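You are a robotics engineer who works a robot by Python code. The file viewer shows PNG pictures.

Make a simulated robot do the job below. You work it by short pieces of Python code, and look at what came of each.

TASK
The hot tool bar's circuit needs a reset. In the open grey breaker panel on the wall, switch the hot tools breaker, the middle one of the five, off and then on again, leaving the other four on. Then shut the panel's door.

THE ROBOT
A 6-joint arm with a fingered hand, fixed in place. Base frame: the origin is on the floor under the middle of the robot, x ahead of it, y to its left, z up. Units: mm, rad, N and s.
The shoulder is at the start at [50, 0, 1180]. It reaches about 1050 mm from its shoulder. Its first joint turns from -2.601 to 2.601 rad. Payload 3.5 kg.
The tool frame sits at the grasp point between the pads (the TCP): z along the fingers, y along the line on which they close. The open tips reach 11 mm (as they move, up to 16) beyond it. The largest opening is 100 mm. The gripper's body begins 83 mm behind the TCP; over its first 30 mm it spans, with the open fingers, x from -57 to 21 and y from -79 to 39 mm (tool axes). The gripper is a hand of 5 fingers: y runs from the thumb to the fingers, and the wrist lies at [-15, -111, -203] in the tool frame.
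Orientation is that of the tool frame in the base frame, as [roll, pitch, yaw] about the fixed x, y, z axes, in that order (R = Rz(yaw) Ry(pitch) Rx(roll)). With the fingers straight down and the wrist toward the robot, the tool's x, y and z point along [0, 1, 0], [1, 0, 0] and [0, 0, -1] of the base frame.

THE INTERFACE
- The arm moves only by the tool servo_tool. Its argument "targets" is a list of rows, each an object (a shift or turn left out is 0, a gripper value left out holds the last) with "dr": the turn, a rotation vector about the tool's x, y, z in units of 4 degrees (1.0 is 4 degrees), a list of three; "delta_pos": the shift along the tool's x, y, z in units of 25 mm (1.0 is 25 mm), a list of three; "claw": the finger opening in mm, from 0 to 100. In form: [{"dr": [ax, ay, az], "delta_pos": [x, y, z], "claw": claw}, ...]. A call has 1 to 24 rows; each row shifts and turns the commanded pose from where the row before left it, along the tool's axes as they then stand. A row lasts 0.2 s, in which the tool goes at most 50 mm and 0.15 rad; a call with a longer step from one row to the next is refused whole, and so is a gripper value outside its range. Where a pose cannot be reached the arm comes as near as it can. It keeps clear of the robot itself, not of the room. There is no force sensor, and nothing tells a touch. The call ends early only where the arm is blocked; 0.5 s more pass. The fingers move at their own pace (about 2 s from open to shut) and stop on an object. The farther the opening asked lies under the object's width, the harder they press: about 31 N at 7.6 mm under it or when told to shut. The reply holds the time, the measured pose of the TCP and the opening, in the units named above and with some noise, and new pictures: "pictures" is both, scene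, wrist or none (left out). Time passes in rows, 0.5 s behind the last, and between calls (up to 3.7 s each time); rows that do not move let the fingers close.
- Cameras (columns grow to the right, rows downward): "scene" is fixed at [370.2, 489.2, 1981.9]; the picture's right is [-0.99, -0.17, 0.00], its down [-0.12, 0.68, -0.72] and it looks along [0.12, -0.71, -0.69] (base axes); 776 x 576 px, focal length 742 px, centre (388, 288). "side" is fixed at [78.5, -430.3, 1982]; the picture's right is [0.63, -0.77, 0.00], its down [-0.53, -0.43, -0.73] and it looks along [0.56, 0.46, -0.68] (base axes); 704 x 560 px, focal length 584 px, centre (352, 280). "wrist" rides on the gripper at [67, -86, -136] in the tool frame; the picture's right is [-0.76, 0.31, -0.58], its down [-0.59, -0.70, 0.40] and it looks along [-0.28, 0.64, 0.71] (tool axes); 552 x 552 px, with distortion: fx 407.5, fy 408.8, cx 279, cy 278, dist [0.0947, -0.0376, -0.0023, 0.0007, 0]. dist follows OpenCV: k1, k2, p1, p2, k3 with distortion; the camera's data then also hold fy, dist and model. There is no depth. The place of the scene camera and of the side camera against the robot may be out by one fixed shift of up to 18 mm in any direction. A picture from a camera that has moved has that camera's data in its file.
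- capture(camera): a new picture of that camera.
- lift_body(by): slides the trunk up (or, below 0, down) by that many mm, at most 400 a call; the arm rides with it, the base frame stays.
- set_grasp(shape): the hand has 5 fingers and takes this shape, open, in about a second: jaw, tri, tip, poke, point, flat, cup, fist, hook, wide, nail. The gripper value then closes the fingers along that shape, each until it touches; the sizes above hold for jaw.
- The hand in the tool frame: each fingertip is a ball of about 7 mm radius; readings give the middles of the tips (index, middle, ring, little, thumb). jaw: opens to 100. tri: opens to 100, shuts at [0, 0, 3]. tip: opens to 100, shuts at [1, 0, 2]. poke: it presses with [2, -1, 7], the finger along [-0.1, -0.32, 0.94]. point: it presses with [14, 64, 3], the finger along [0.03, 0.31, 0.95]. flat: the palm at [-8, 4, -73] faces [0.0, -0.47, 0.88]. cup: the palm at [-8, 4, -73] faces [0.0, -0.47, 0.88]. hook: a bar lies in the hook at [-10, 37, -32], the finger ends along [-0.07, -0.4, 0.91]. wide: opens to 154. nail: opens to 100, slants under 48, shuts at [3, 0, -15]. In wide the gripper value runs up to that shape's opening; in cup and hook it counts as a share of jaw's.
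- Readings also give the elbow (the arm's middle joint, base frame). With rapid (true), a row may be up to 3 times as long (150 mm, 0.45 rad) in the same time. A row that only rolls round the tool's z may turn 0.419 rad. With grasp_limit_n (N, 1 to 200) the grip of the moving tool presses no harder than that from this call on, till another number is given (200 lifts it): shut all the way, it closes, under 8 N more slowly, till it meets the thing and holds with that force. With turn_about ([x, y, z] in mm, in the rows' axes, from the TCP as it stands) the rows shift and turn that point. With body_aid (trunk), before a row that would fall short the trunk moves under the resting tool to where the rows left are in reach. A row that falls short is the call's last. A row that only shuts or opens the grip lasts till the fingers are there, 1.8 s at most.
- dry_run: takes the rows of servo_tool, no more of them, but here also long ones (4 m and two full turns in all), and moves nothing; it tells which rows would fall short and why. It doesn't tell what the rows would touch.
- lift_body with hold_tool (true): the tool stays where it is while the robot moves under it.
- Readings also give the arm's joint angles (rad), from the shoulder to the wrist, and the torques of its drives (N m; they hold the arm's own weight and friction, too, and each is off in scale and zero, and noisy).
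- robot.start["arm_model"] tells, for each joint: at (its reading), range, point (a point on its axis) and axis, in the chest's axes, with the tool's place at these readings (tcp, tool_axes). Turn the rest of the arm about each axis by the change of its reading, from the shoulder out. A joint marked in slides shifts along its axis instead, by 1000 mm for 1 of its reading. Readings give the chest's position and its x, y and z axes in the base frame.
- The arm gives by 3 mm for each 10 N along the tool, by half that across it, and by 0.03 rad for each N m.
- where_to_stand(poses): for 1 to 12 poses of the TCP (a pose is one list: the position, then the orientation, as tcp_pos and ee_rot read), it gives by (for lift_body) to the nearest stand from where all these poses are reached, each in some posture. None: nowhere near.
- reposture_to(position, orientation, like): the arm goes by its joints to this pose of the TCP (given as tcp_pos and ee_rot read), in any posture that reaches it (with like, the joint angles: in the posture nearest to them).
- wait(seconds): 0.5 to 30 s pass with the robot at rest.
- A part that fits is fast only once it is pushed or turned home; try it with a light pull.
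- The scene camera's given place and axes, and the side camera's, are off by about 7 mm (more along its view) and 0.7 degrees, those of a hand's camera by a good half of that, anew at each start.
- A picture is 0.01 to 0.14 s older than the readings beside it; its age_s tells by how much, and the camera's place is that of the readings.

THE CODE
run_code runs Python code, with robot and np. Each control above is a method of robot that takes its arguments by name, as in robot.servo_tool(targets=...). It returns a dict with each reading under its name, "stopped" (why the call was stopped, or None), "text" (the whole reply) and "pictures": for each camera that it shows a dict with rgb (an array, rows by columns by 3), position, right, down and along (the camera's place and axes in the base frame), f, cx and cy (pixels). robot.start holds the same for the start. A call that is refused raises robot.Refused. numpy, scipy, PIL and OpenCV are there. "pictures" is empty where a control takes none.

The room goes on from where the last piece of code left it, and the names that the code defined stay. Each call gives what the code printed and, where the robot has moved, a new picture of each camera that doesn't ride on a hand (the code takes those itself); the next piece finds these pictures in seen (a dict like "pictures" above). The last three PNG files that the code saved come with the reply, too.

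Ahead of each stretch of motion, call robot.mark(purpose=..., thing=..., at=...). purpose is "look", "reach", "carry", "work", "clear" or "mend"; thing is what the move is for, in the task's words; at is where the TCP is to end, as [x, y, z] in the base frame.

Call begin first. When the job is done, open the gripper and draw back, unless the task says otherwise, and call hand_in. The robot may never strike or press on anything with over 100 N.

Request:
begin()

```text
The code runs in /workdir/runs/start0.
clock: 0.0
tcp_pos: [702.8, -243.3, 1449.9]
ee_rot: [3.142, -0.001, 1.572]
finger_gap: 99.9
shape: jaw
fingertips: [[5.7, 54.9, -0.1], [-11.2, 57.5, 4.6], [-28.0, 56.4, 0.3], [-43.5, 52.7, -21.2], [0.5, -58.3, 2.4]]
joint angles: [0.447, 2.239, 0.0, 0.284, 0.264, -1.641, -0.347]
joint torques: [-2.13, 17.16, 0.31, 16.79, 0.79, 0.64, 0.32]
elbow: [518.1, -227.0, 1595.4]
trunk travel left (down, up): [-675.0, 35.0]
chest position: [1.7, -0.3, 1179.3]
chest axes: [[1.0, 0.0004, -0.0007], [-0.0004, 1.0, -0.0001], [0.0007, 0.0001, 1.0]]
at 0 s; pictures: scene, side
```

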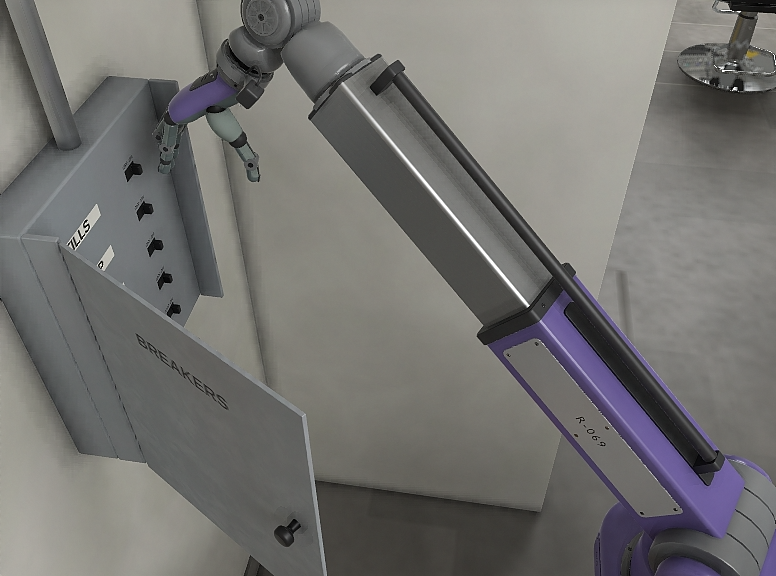

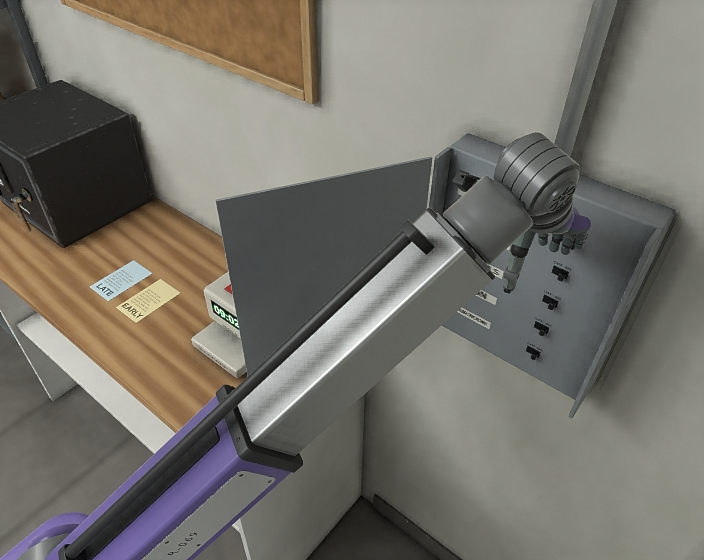

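```python
from PIL import Image
print({k:v for k,v in robot.start.items() if k not in ('pictures','text')})
P={}
for c in ['scene','side','wrist']:
    r=robot.capture(camera=c)
    p=r['pictures'][c]; P[c]=p
    print(c,{k:v for k,v in p.items() if k!='rgb'})
Image.fromarray(P['wrist']['rgb']).resize((1104,1104),Image.LANCZOS).save('w.png')
Image.fromarray(P['scene']['rgb']).crop((0,40,330,400)).resize((1320,1440),Image.LANCZOS).save('sc.png')
Image.fromarray(P['side']['rgb']).crop((400,110,704,440)).resize((1216,1320),Image.LANCZOS).save('si.png')
```

```text
{'stopped': None, 'clock': 0.0, 'tcp_pos': [702.8, -243.3, 1449.9], 'ee_rot': [3.142, -0.001, 1.572], 'finger_gap': 99.9, 'shape': 'jaw', 'fingertips': [[5.7, 54.9, -0.1], [-11.2, 57.5, 4.6], [-28.0, 56.4, 0.3], [-43.5, 52.7, -21.2], [0.5, -58.3, 2.4]], 'joint angles': [0.447, 2.239, 0.0, 0.284, 0.264, -1.641, -0.347], 'joint torques': [-2.13, 17.16, 0.31, 16.79, 0.79, 0.64, 0.32], 'elbow': [518.1, -227.0, 1595.4], 'trunk travel left (down, up)': [-675.0, 35.0], 'chest position': [1.7, -0.3, 1179.3], 'chest axes': [[1.0, 0.0004, -0.0007], [-0.0004, 1.0, -0.0001], [0.0007, 0.0001, 1.0]], 'arm_model': {'at': [0.44698, 2.23961, 0.0, 0.28379, 0.26407, -1.64043, -0.34715], 'range': [[-2.56563, 2.56563], [0.66323, 2.40855], [0.0, 0.0], [0.0, 0.33161], [-2.86234, 2.86234], [-2.00713, 2.00713], [-3.00197, 3.00197]], 'point': [[49.2, -0.1, -129.6], [49.1, -0.1, 0.4], [303.7, -122.2, 223.7], [518.5, -225.2, 412.2], [518.5, -225.2, 412.2], [589.2, -259.1, 474.3], [628.3, -259.1, 422.4]], 'axis': [[0.0007, 0.0001, -1.0], [-0.4322, -0.9018, -0.0004], [0.0, 0.0, 0.0], [0.7071, -0.3392, 0.6205], [0.7071, -0.3392, 0.6205], [-0.2712, -0.9404, -0.205], [0.6024, 0.0003, -0.7982]], 'slides': [False, False, False, True, False, False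, False], 'tcp': [700.5, -244.0, 271.4], 'tool_axes': [[-0.0004, 1.0, 0.0001], [1.0, 0.0004, 0.0007], [0.0007, 0.0001, -1.0]]}}
scene {'position': array([ 370.2,  489.2, 1981.9]), 'right': array([-0.9855, -0.1699,  0.    ]), 'down': array([-0.1175,  0.6811, -0.7227]), 'along': array([ 0.1228, -0.7122, -0.6912]), 'f': 742.4, 'cx': 388.0, 'cy': 288.0, 'age_s': 0.102}
side {'position': array([  78.5, -430.3, 1982. ]), 'right': array([ 0.6344, -0.773 ,  0.    ]), 'down': array([-0.5288, -0.434 , -0.7294]), 'along': array([ 0.5638,  0.4628, -0.684 ]), 'f': 584.3, 'cx': 352.0, 'cy': 280.0, 'age_s': 0.105}
wrist {'position': array([ 617. , -176.6, 1586.7]), 'right': array([ 0.308 , -0.7573,  0.5758]), 'down': array([-0.7028, -0.5892, -0.3988]), 'along': array([ 0.6414, -0.2818, -0.7137]), 'f': 407.5, 'cx': 279.0, 'cy': 278.0, 'fy': 408.8, 'dist': array([ 0.0947, -0.0376, -0.0023,  0.0007,  0.    ]), 'model': 'radial', 'age_s': 0.084}
at 0 s; pictures: w.png, sc.png, si.png
```

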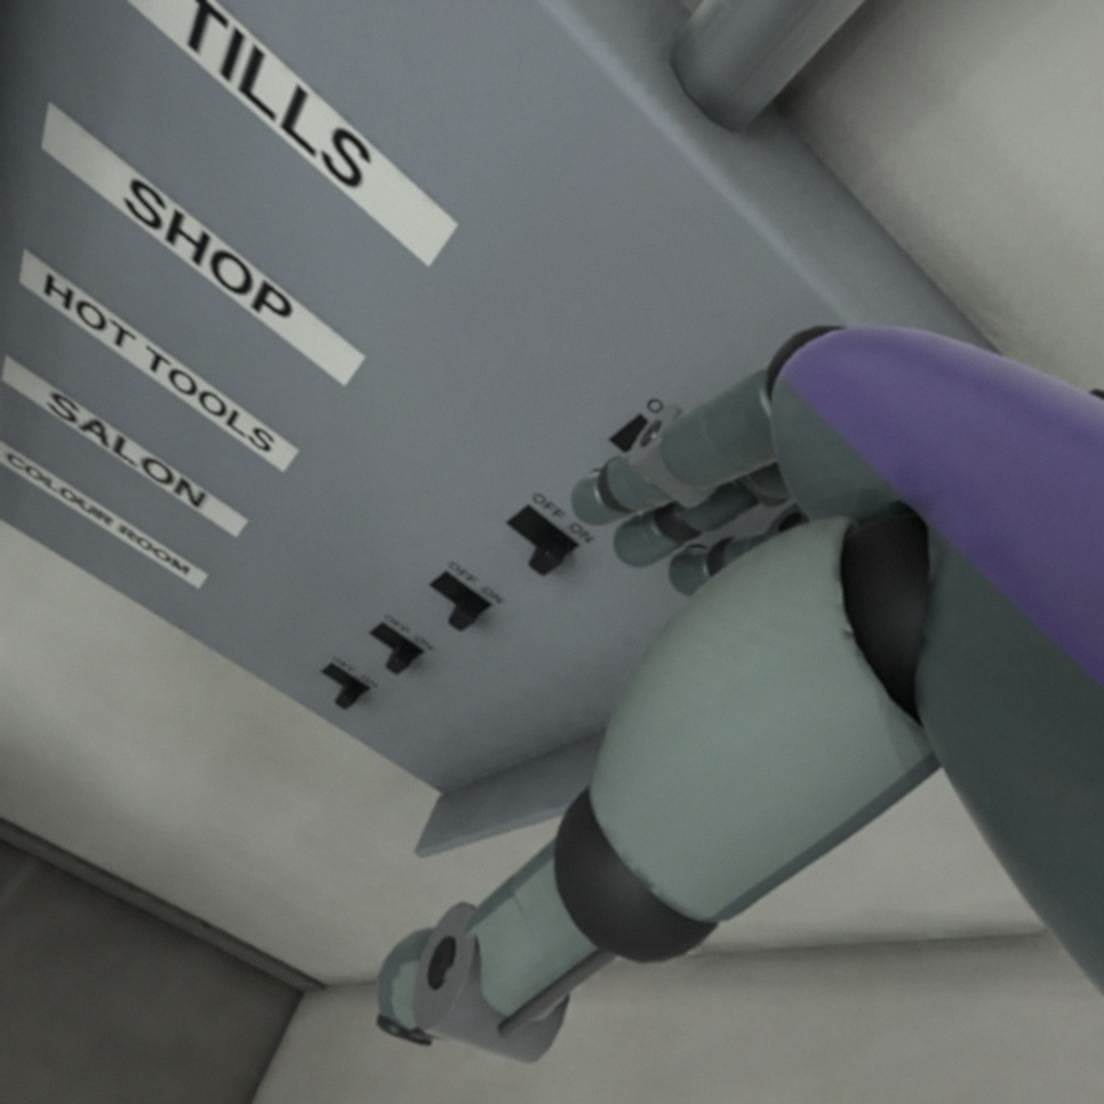

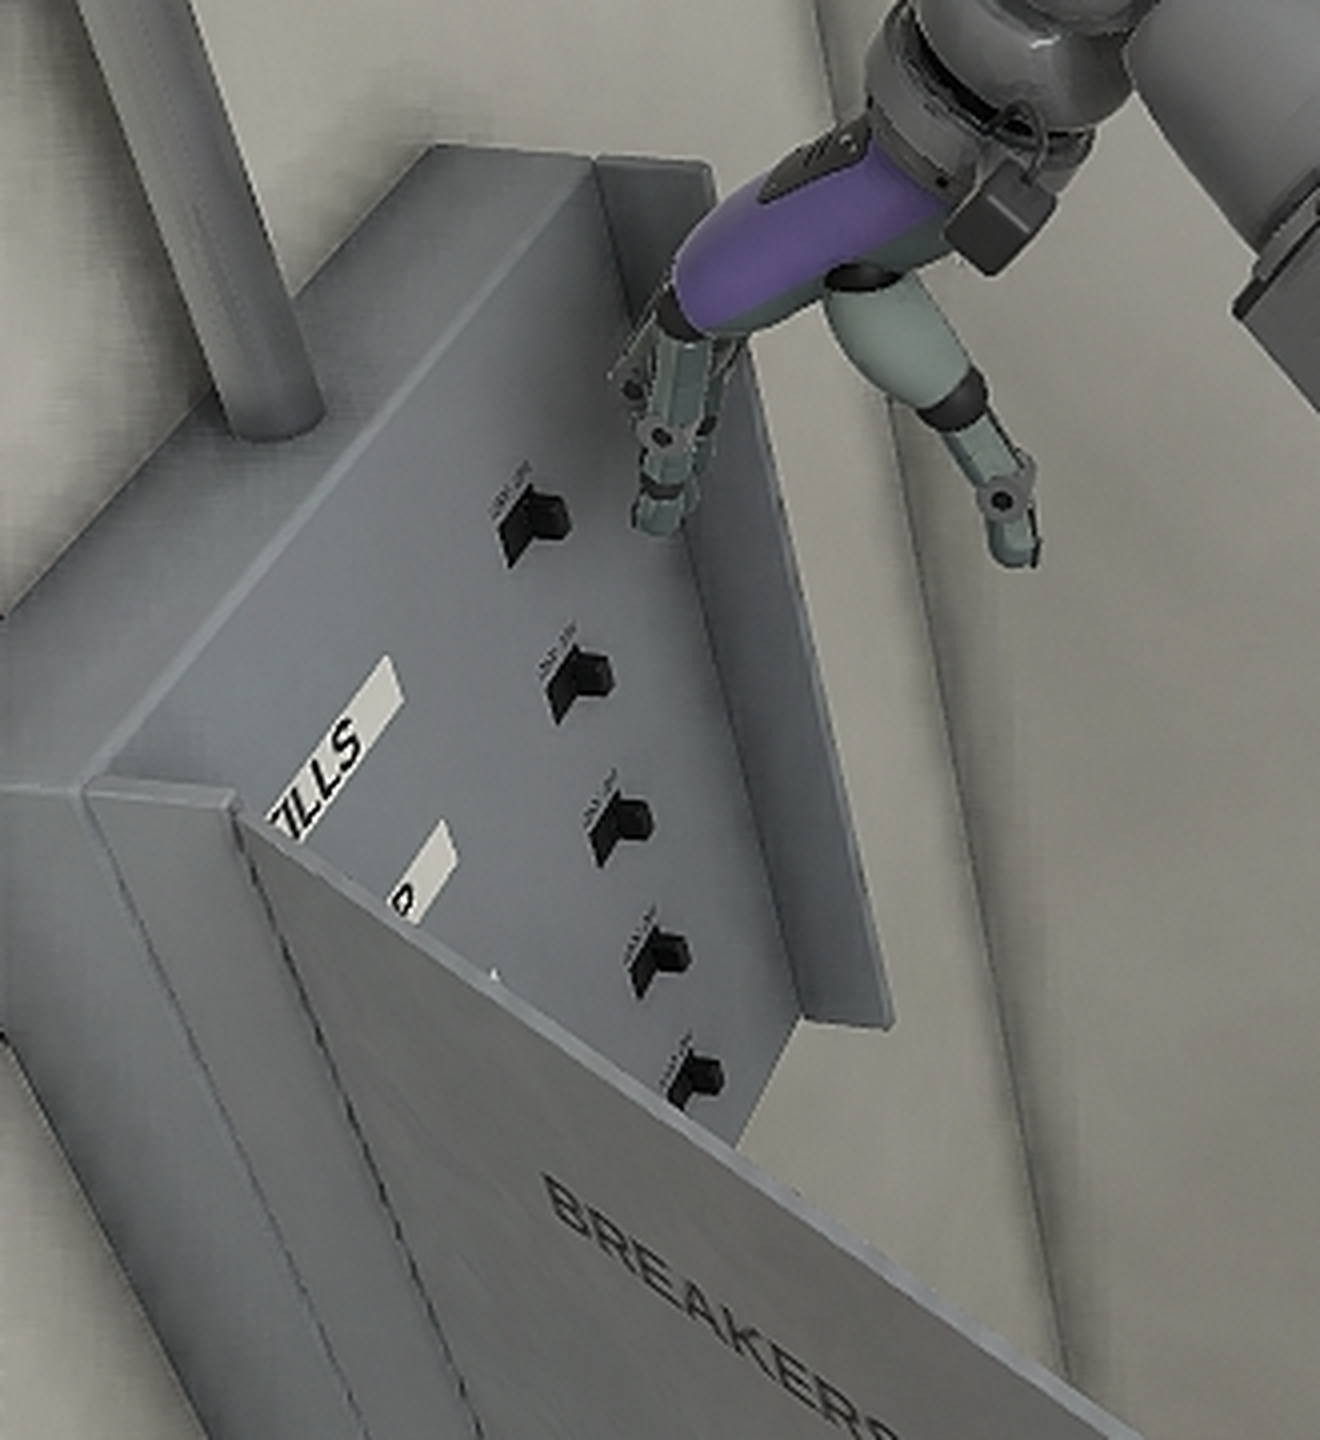

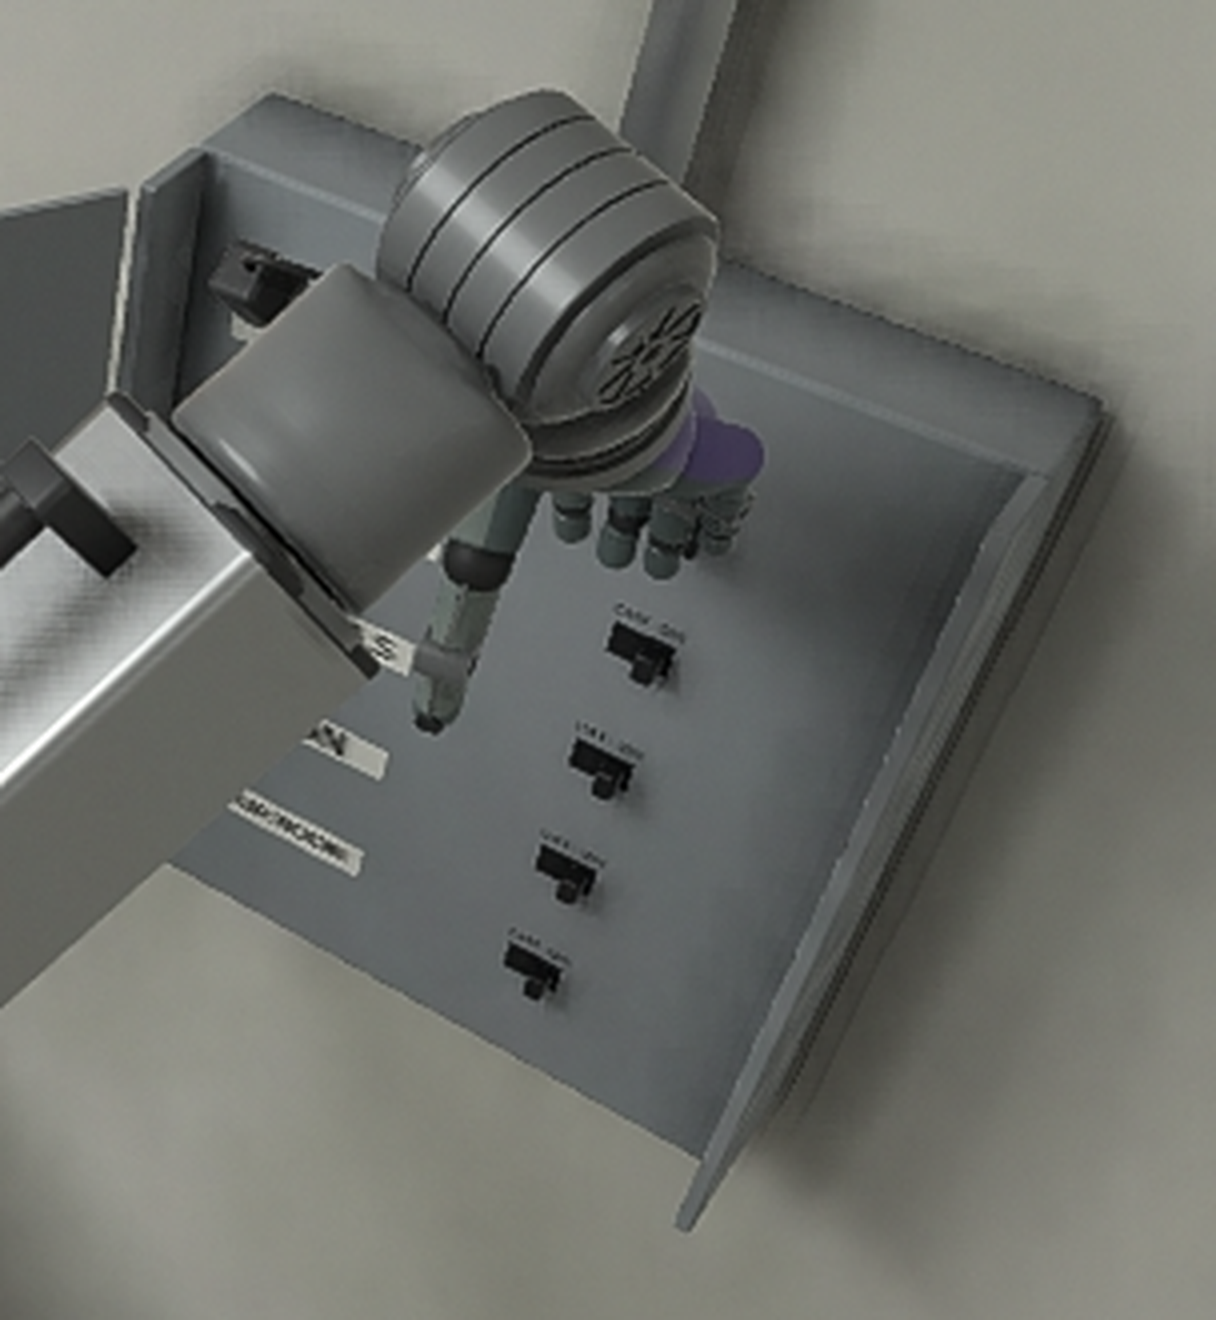

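```python
import cv2
from scipy.spatial.transform import Rotation as Rot
from scipy.optimize import least_squares
def avg(c,n=6):
    ps=[robot.capture(camera=c)['pictures'][c] for i in range(n)]
    p=dict(ps[-1]); p['rgb']=np.mean([q['rgb'].astype(float) for q in ps],0)
    for k in ['position','right','down','along']: p[k]=np.mean([q[k] for q in ps],0)
    return p
from PIL import ImageDraw
def zoom(p,box,s,name,gam=1.0,grid=10,pts=None,gain=1.0):
    a=np.clip(gain*255*(np.asarray(p['rgb'],float)/255)**gam,0,255).astype(np.uint8)
    im=Image.fromarray(a).crop(box); im=im.resize((im.width*s,im.height*s),Image.BICUBIC)
    d=ImageDraw.Draw(im)
    if grid:
        for x in range((box[0]//grid+1)*grid,box[2],grid):
            X=(x-box[0]+0.5)*s; d.line([(X,0),(X,10)],fill=(255,255,0)); d.text((X+2,10),str(x),fill=(255,255,0))
        for y in range((box[1]//grid+1)*grid,box[3],grid):
            Y=(y-box[1]+0.5)*s; d.line([(0,Y),(10,Y)],fill=(255,255,0)); d.text((12,Y-5),str(y),fill=(255,255,0))
    if pts is not None:
        for u,v in pts:
            X=(u-box[0]+0.5)*s;Y=(v-box[1]+0.5)*s; d.ellipse([X-3,Y-3,X+3,Y+3],outline=(255,0,0),fill=(255,0,0))
    im.save(name); return im
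A={c:avg(c) for c in ['scene','side','wrist']}
zoom(A['wrist'],(150,230,310,370),8,'w.png',0.7)
zoom(A['scene'],(110,150,210,330),8,'sc.png',0.7)
zoom(A['side'],(510,250,600,370),11,'si.png',0.7)
print(robot.capture(camera='wrist')['text'])
```

```text
taken
at 0 s; pictures: w.png, sc.png, si.png
```

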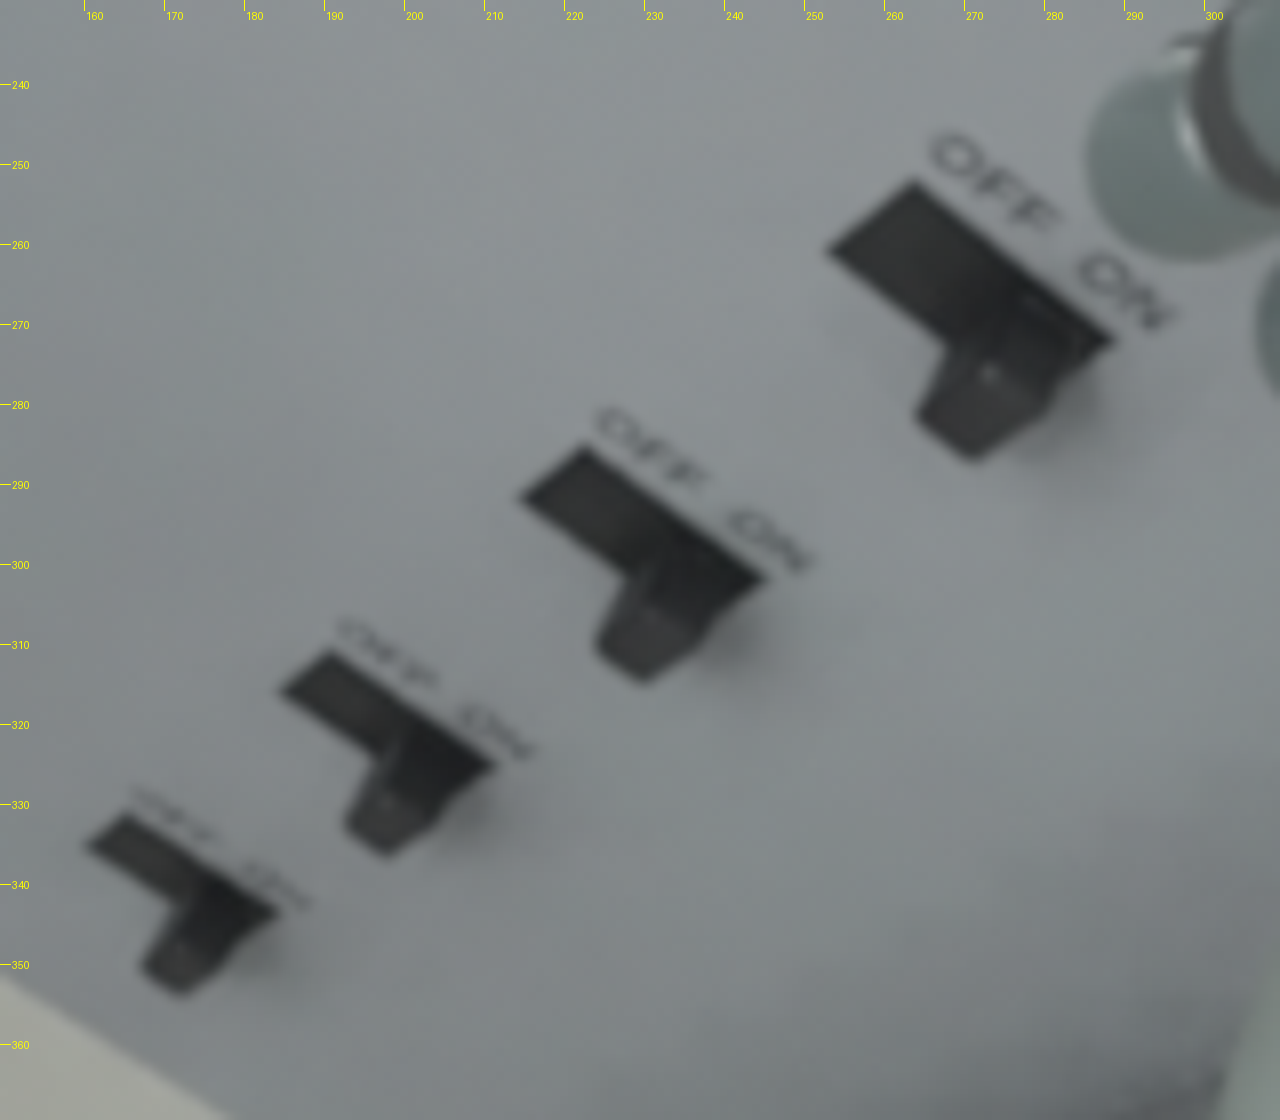

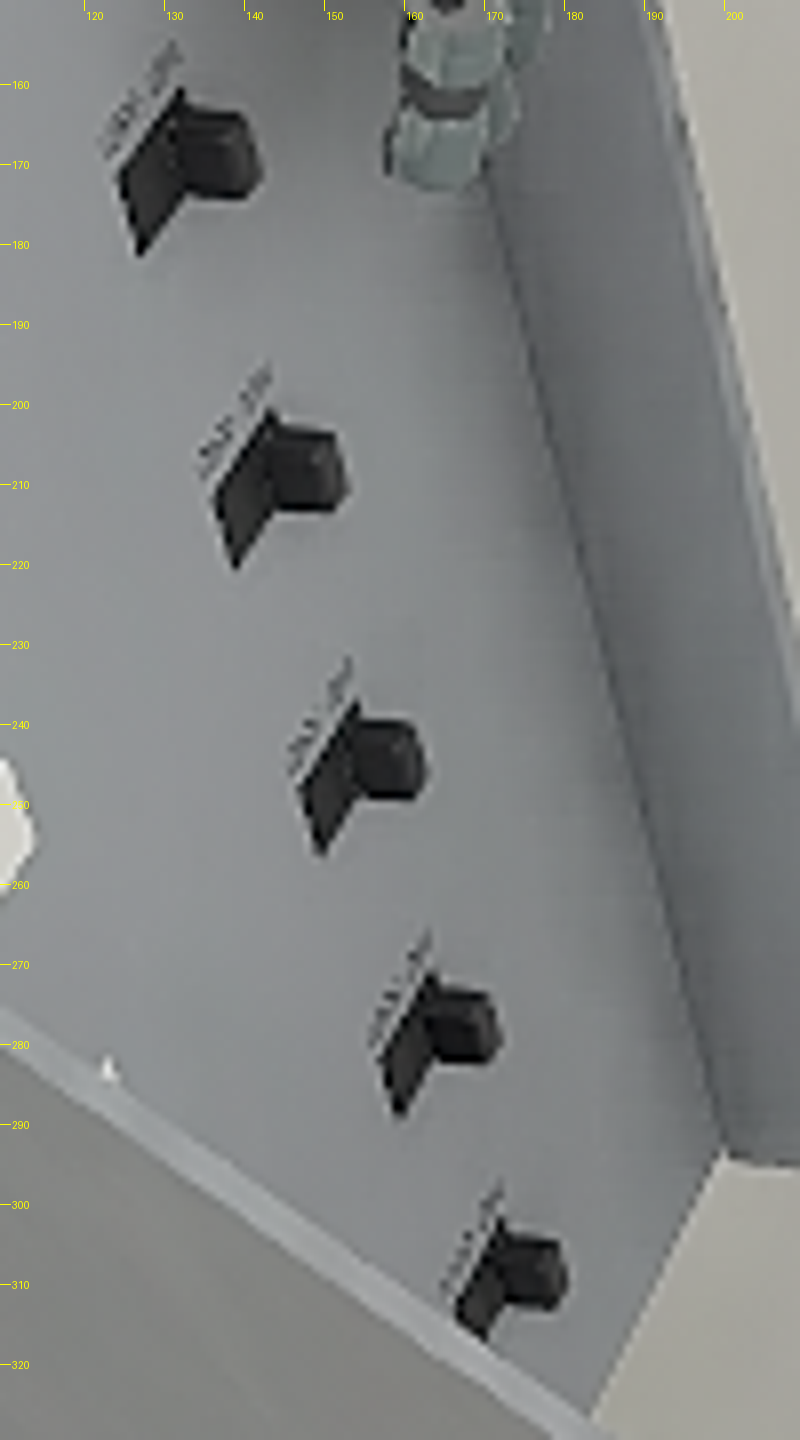

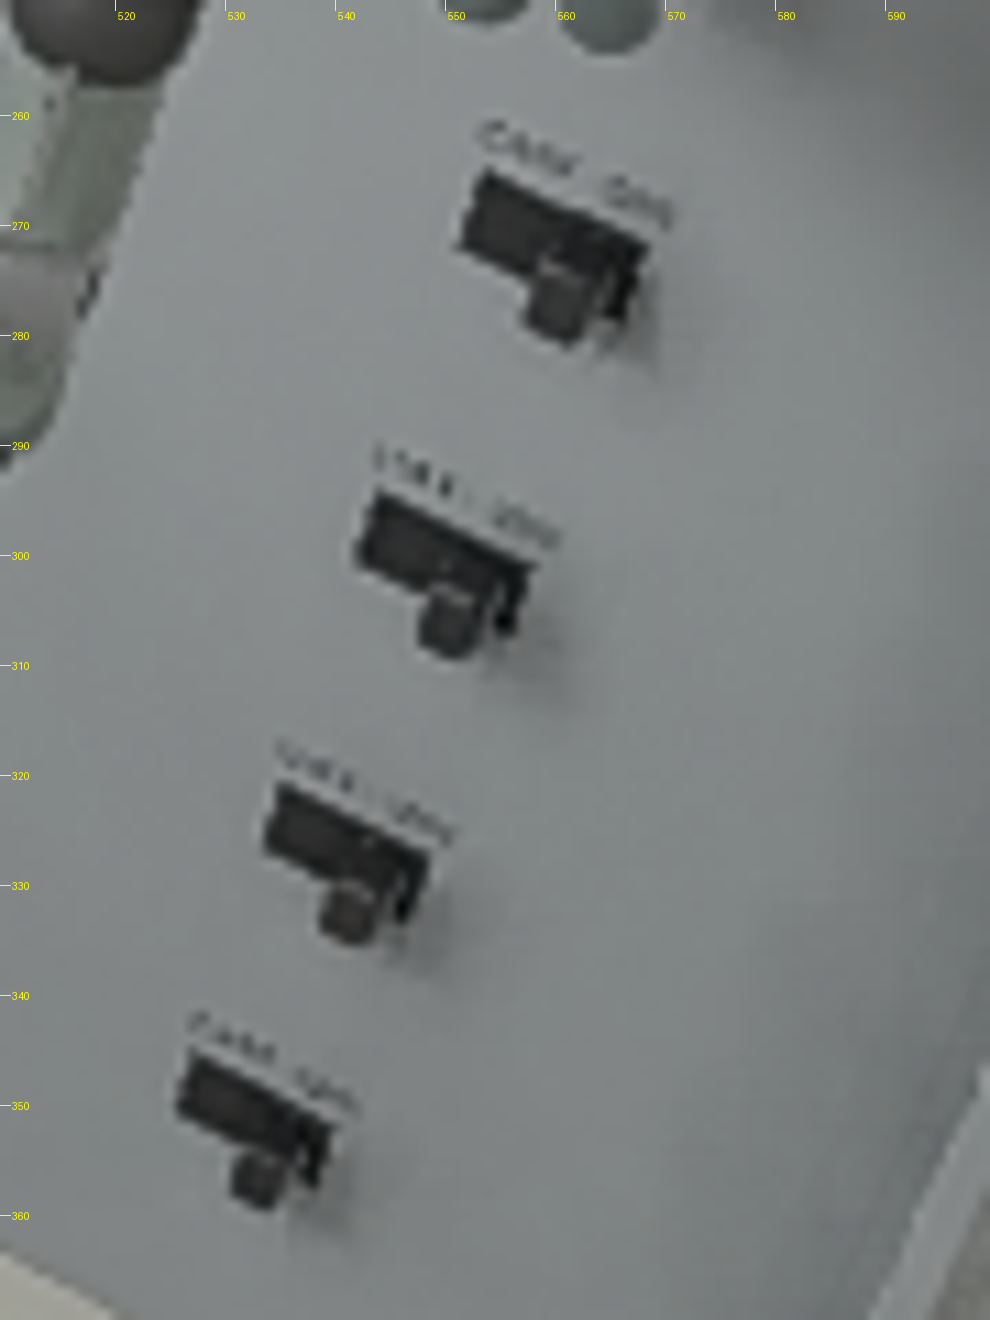

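```python
def proj(p,X):
    X=np.atleast_2d(np.asarray(X,float))-p['position']
    x=X@p['right']; y=X@p['down']; z=X@p['along']
    x=x/z;y=y/z
    if 'dist' in p:
        k1,k2,p1,p2,k3=p['dist']; r2=x*x+y*y; q=1+k1*r2+k2*r2**2+k3*r2**3
        x,y=x*q+2*p1*x*y+p2*(r2+2*x*x), y*q+p1*(r2+2*y*y)+2*p2*x*y
    return np.c_[p['f']*x+p['cx'],p.get('fy',p['f'])*y+p['cy']]
def ray(p,uv):
    uv=np.array(uv,float)
    if 'dist' in p:
        K=np.array([[p['f'],0,p['cx']],[0,p['fy'],p['cy']],[0,0,1]])
        x,y=cv2.undistortPoints(uv.reshape(1,1,2),K,np.array(p['dist'])).ravel()
    else: x,y=(uv[0]-p['cx'])/p['f'],(uv[1]-p['cy'])/p['f']
    d=x*p['right']+y*p['down']+p['along']; return d/np.linalg.norm(d)
def tri(obs):
    M=np.zeros((3,3));b=np.zeros(3)
    for p,uv in obs:
        d=ray(p,uv);Q=np.eye(3)-np.outer(d,d);M+=Q;b+=Q@p['position']
    X=np.linalg.solve(M,b)
    return X,[np.round(proj(p,X)[0]-uv,1) for p,uv in obs]
def RM(e): return Rot.from_euler('xyz',e).as_matrix()
S0=robot.start
R0=RM(S0['ee_rot']);p0=np.array(S0['tcp_pos'])
tips0=p0+np.array(S0['fingertips'])@R0.T
print(tips0)
for c in A: print(c,proj(A[c],tips0).round(1))
zoom(A['wrist'],(170,200,400,552),4,'w.png',0.7,grid=20,pts=proj(A['wrist'],tips0))
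zoom(A['scene'],(140,90,280,200),9,'sc.png',0.7,pts=proj(A['scene'],tips0))
zoom(A['side'],(490,210,600,305),11,'si.png',0.7,pts=proj(A['side'],tips0))
```

```text
[[ 757.69313557 -237.53400293 1449.98333663]
 [ 760.31155535 -254.42615394 1445.26538028]
 [ 759.2335347  -271.23175574 1449.54902585]
 [ 755.56097843 -286.7576813  1471.0350205 ]
 [ 644.49846474 -242.86779966 1447.52424968]]
scene [[182.3 163.8]
 [186.  159.2]
 [190.9 149.3]
 [194.9 128.6]
 [270.8 171.8]]
side [[549.  241.7]
 [560.1 248.2]
 [571.7 251.1]
 [585.4 245.1]
 [514.2 287. ]]
wrist [[300.4 261.1]
 [320.1 280.9]
 [348.1 297.9]
 [399.8 305.7]
 [213.  510. ]]
at 0 s; pictures: w.png, sc.png, si.png
```

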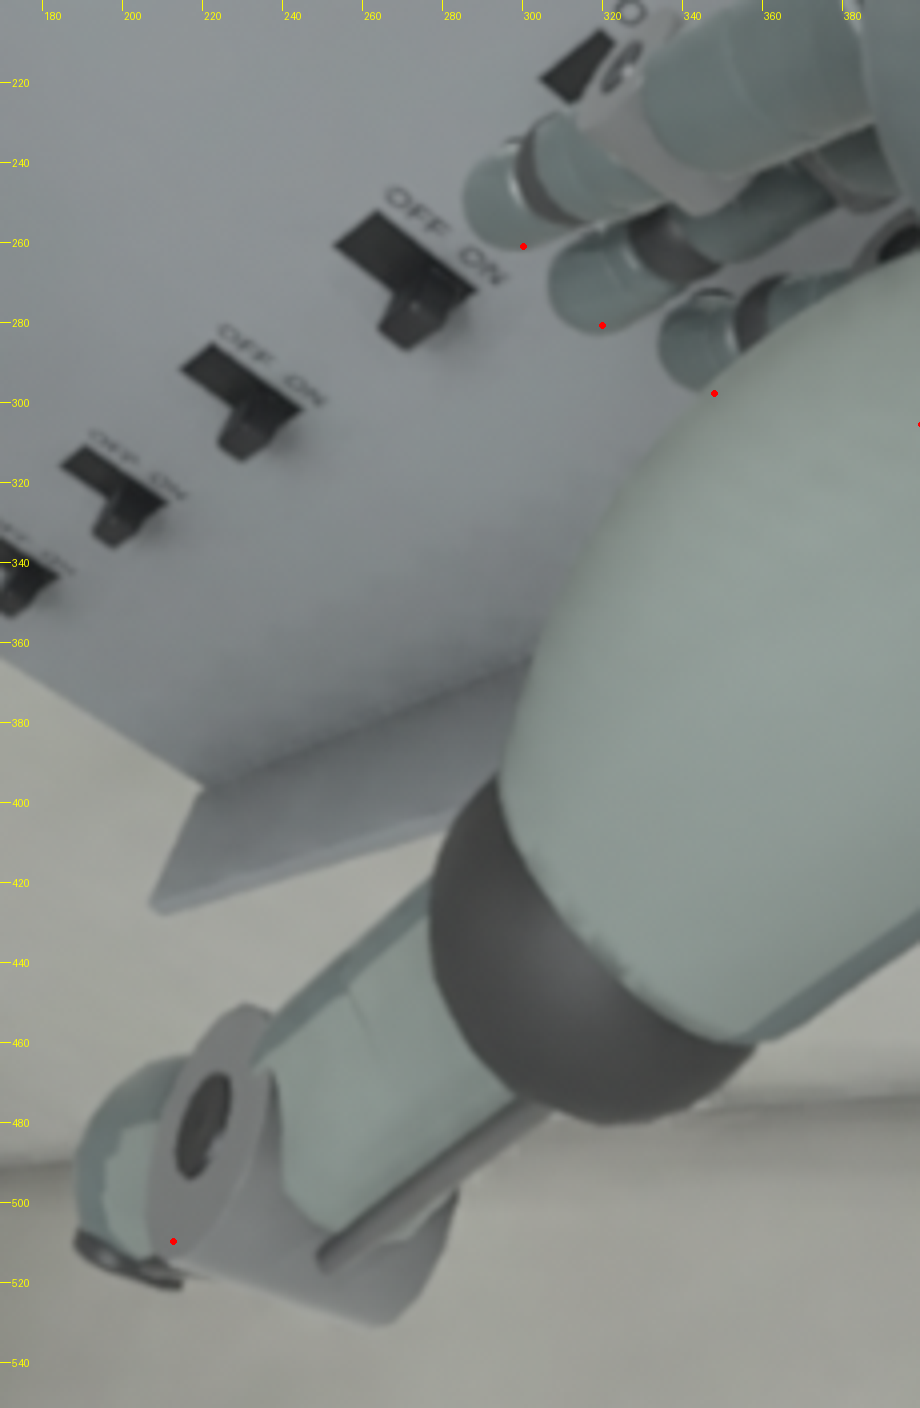

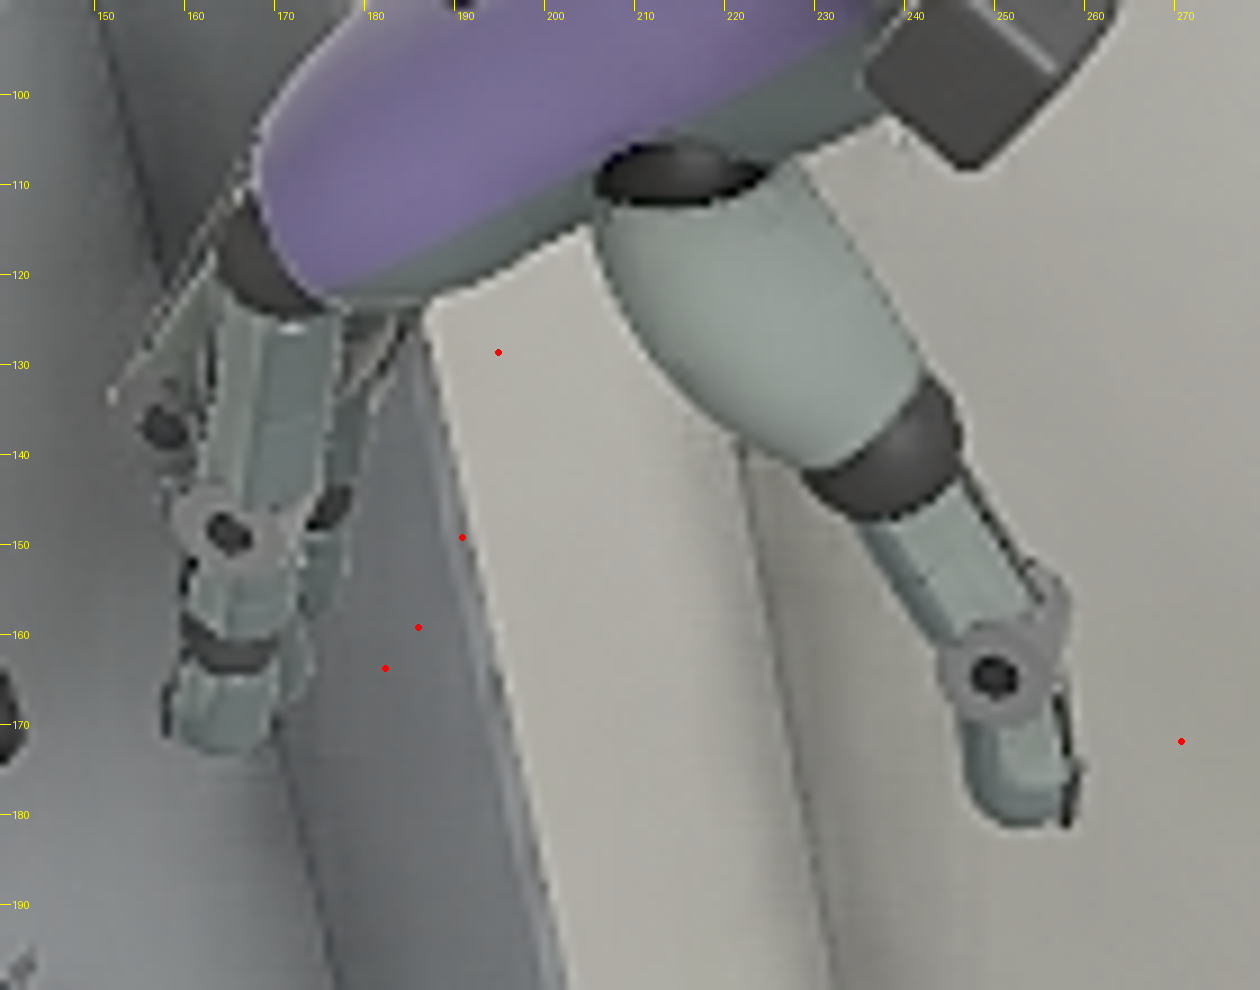

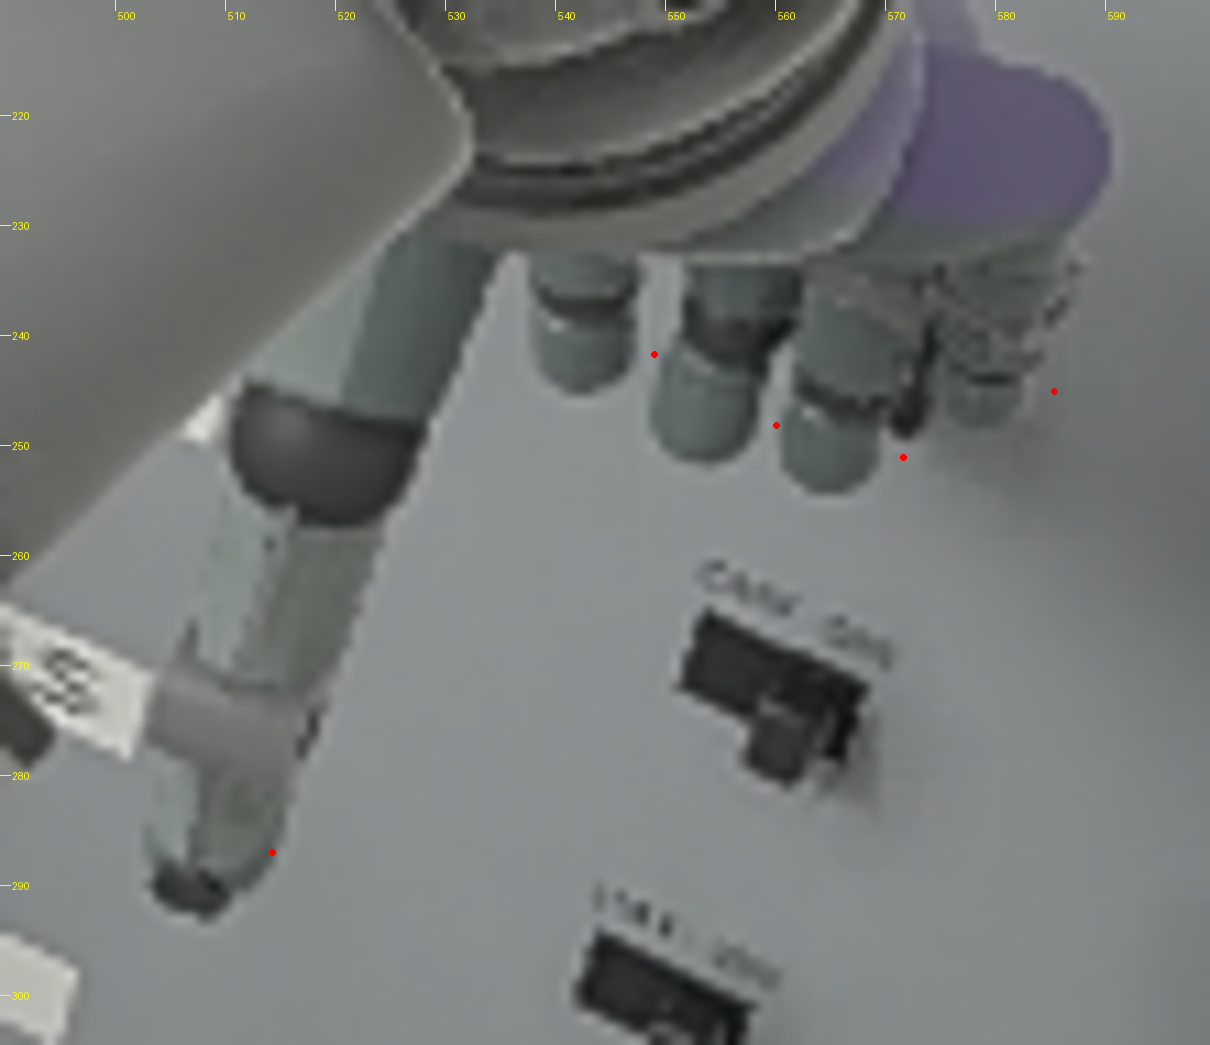

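```python
def sheet(items,name,gam=0.7):
    ims=[zoom(p,(int(u)-w,int(v)-w,int(u)+w,int(v)+w),400//(2*w),'t.png',gam) for p,(u,v),w in items]
    n=len(ims); cols=min(n,4); rows=(n+cols-1)//cols
    S=Image.new('RGB',(cols*404,rows*404))
    for i,im in enumerate(ims): S.paste(im,((i%cols)*404,(i//cols)*404))
    S.save(name)
sc,si,wr=A['scene'],A['side'],A['wrist']
sheet([(sc,(165,82),20),(sc,(210,295),20),(sc,(25,240),20),(sc,(58,243),20),(sc,(303,415),20),(sc,(145,460),20),(sc,(288,533),20),(sc,(110,80),20),(sc,(98,212),20),(sc,(110,255),20),(sc,(80,452),20),(sc,(320,556),20)],'a.png')
sheet([(si,(658,235),20),(si,(573,408),20),(si,(443,153),20),(si,(220,202),20),(si,(468,137),20),(si,(675,213),20),(si,(490,312),20),(si,(245,365),20),(wr,(224,122),20),(wr,(178,185),20),(wr,(145,230),20),(wr,(112,277),25)],'b.png')
import os; os.remove('t.png')
```

```text
at 0 s; pictures: a.png, b.png
```

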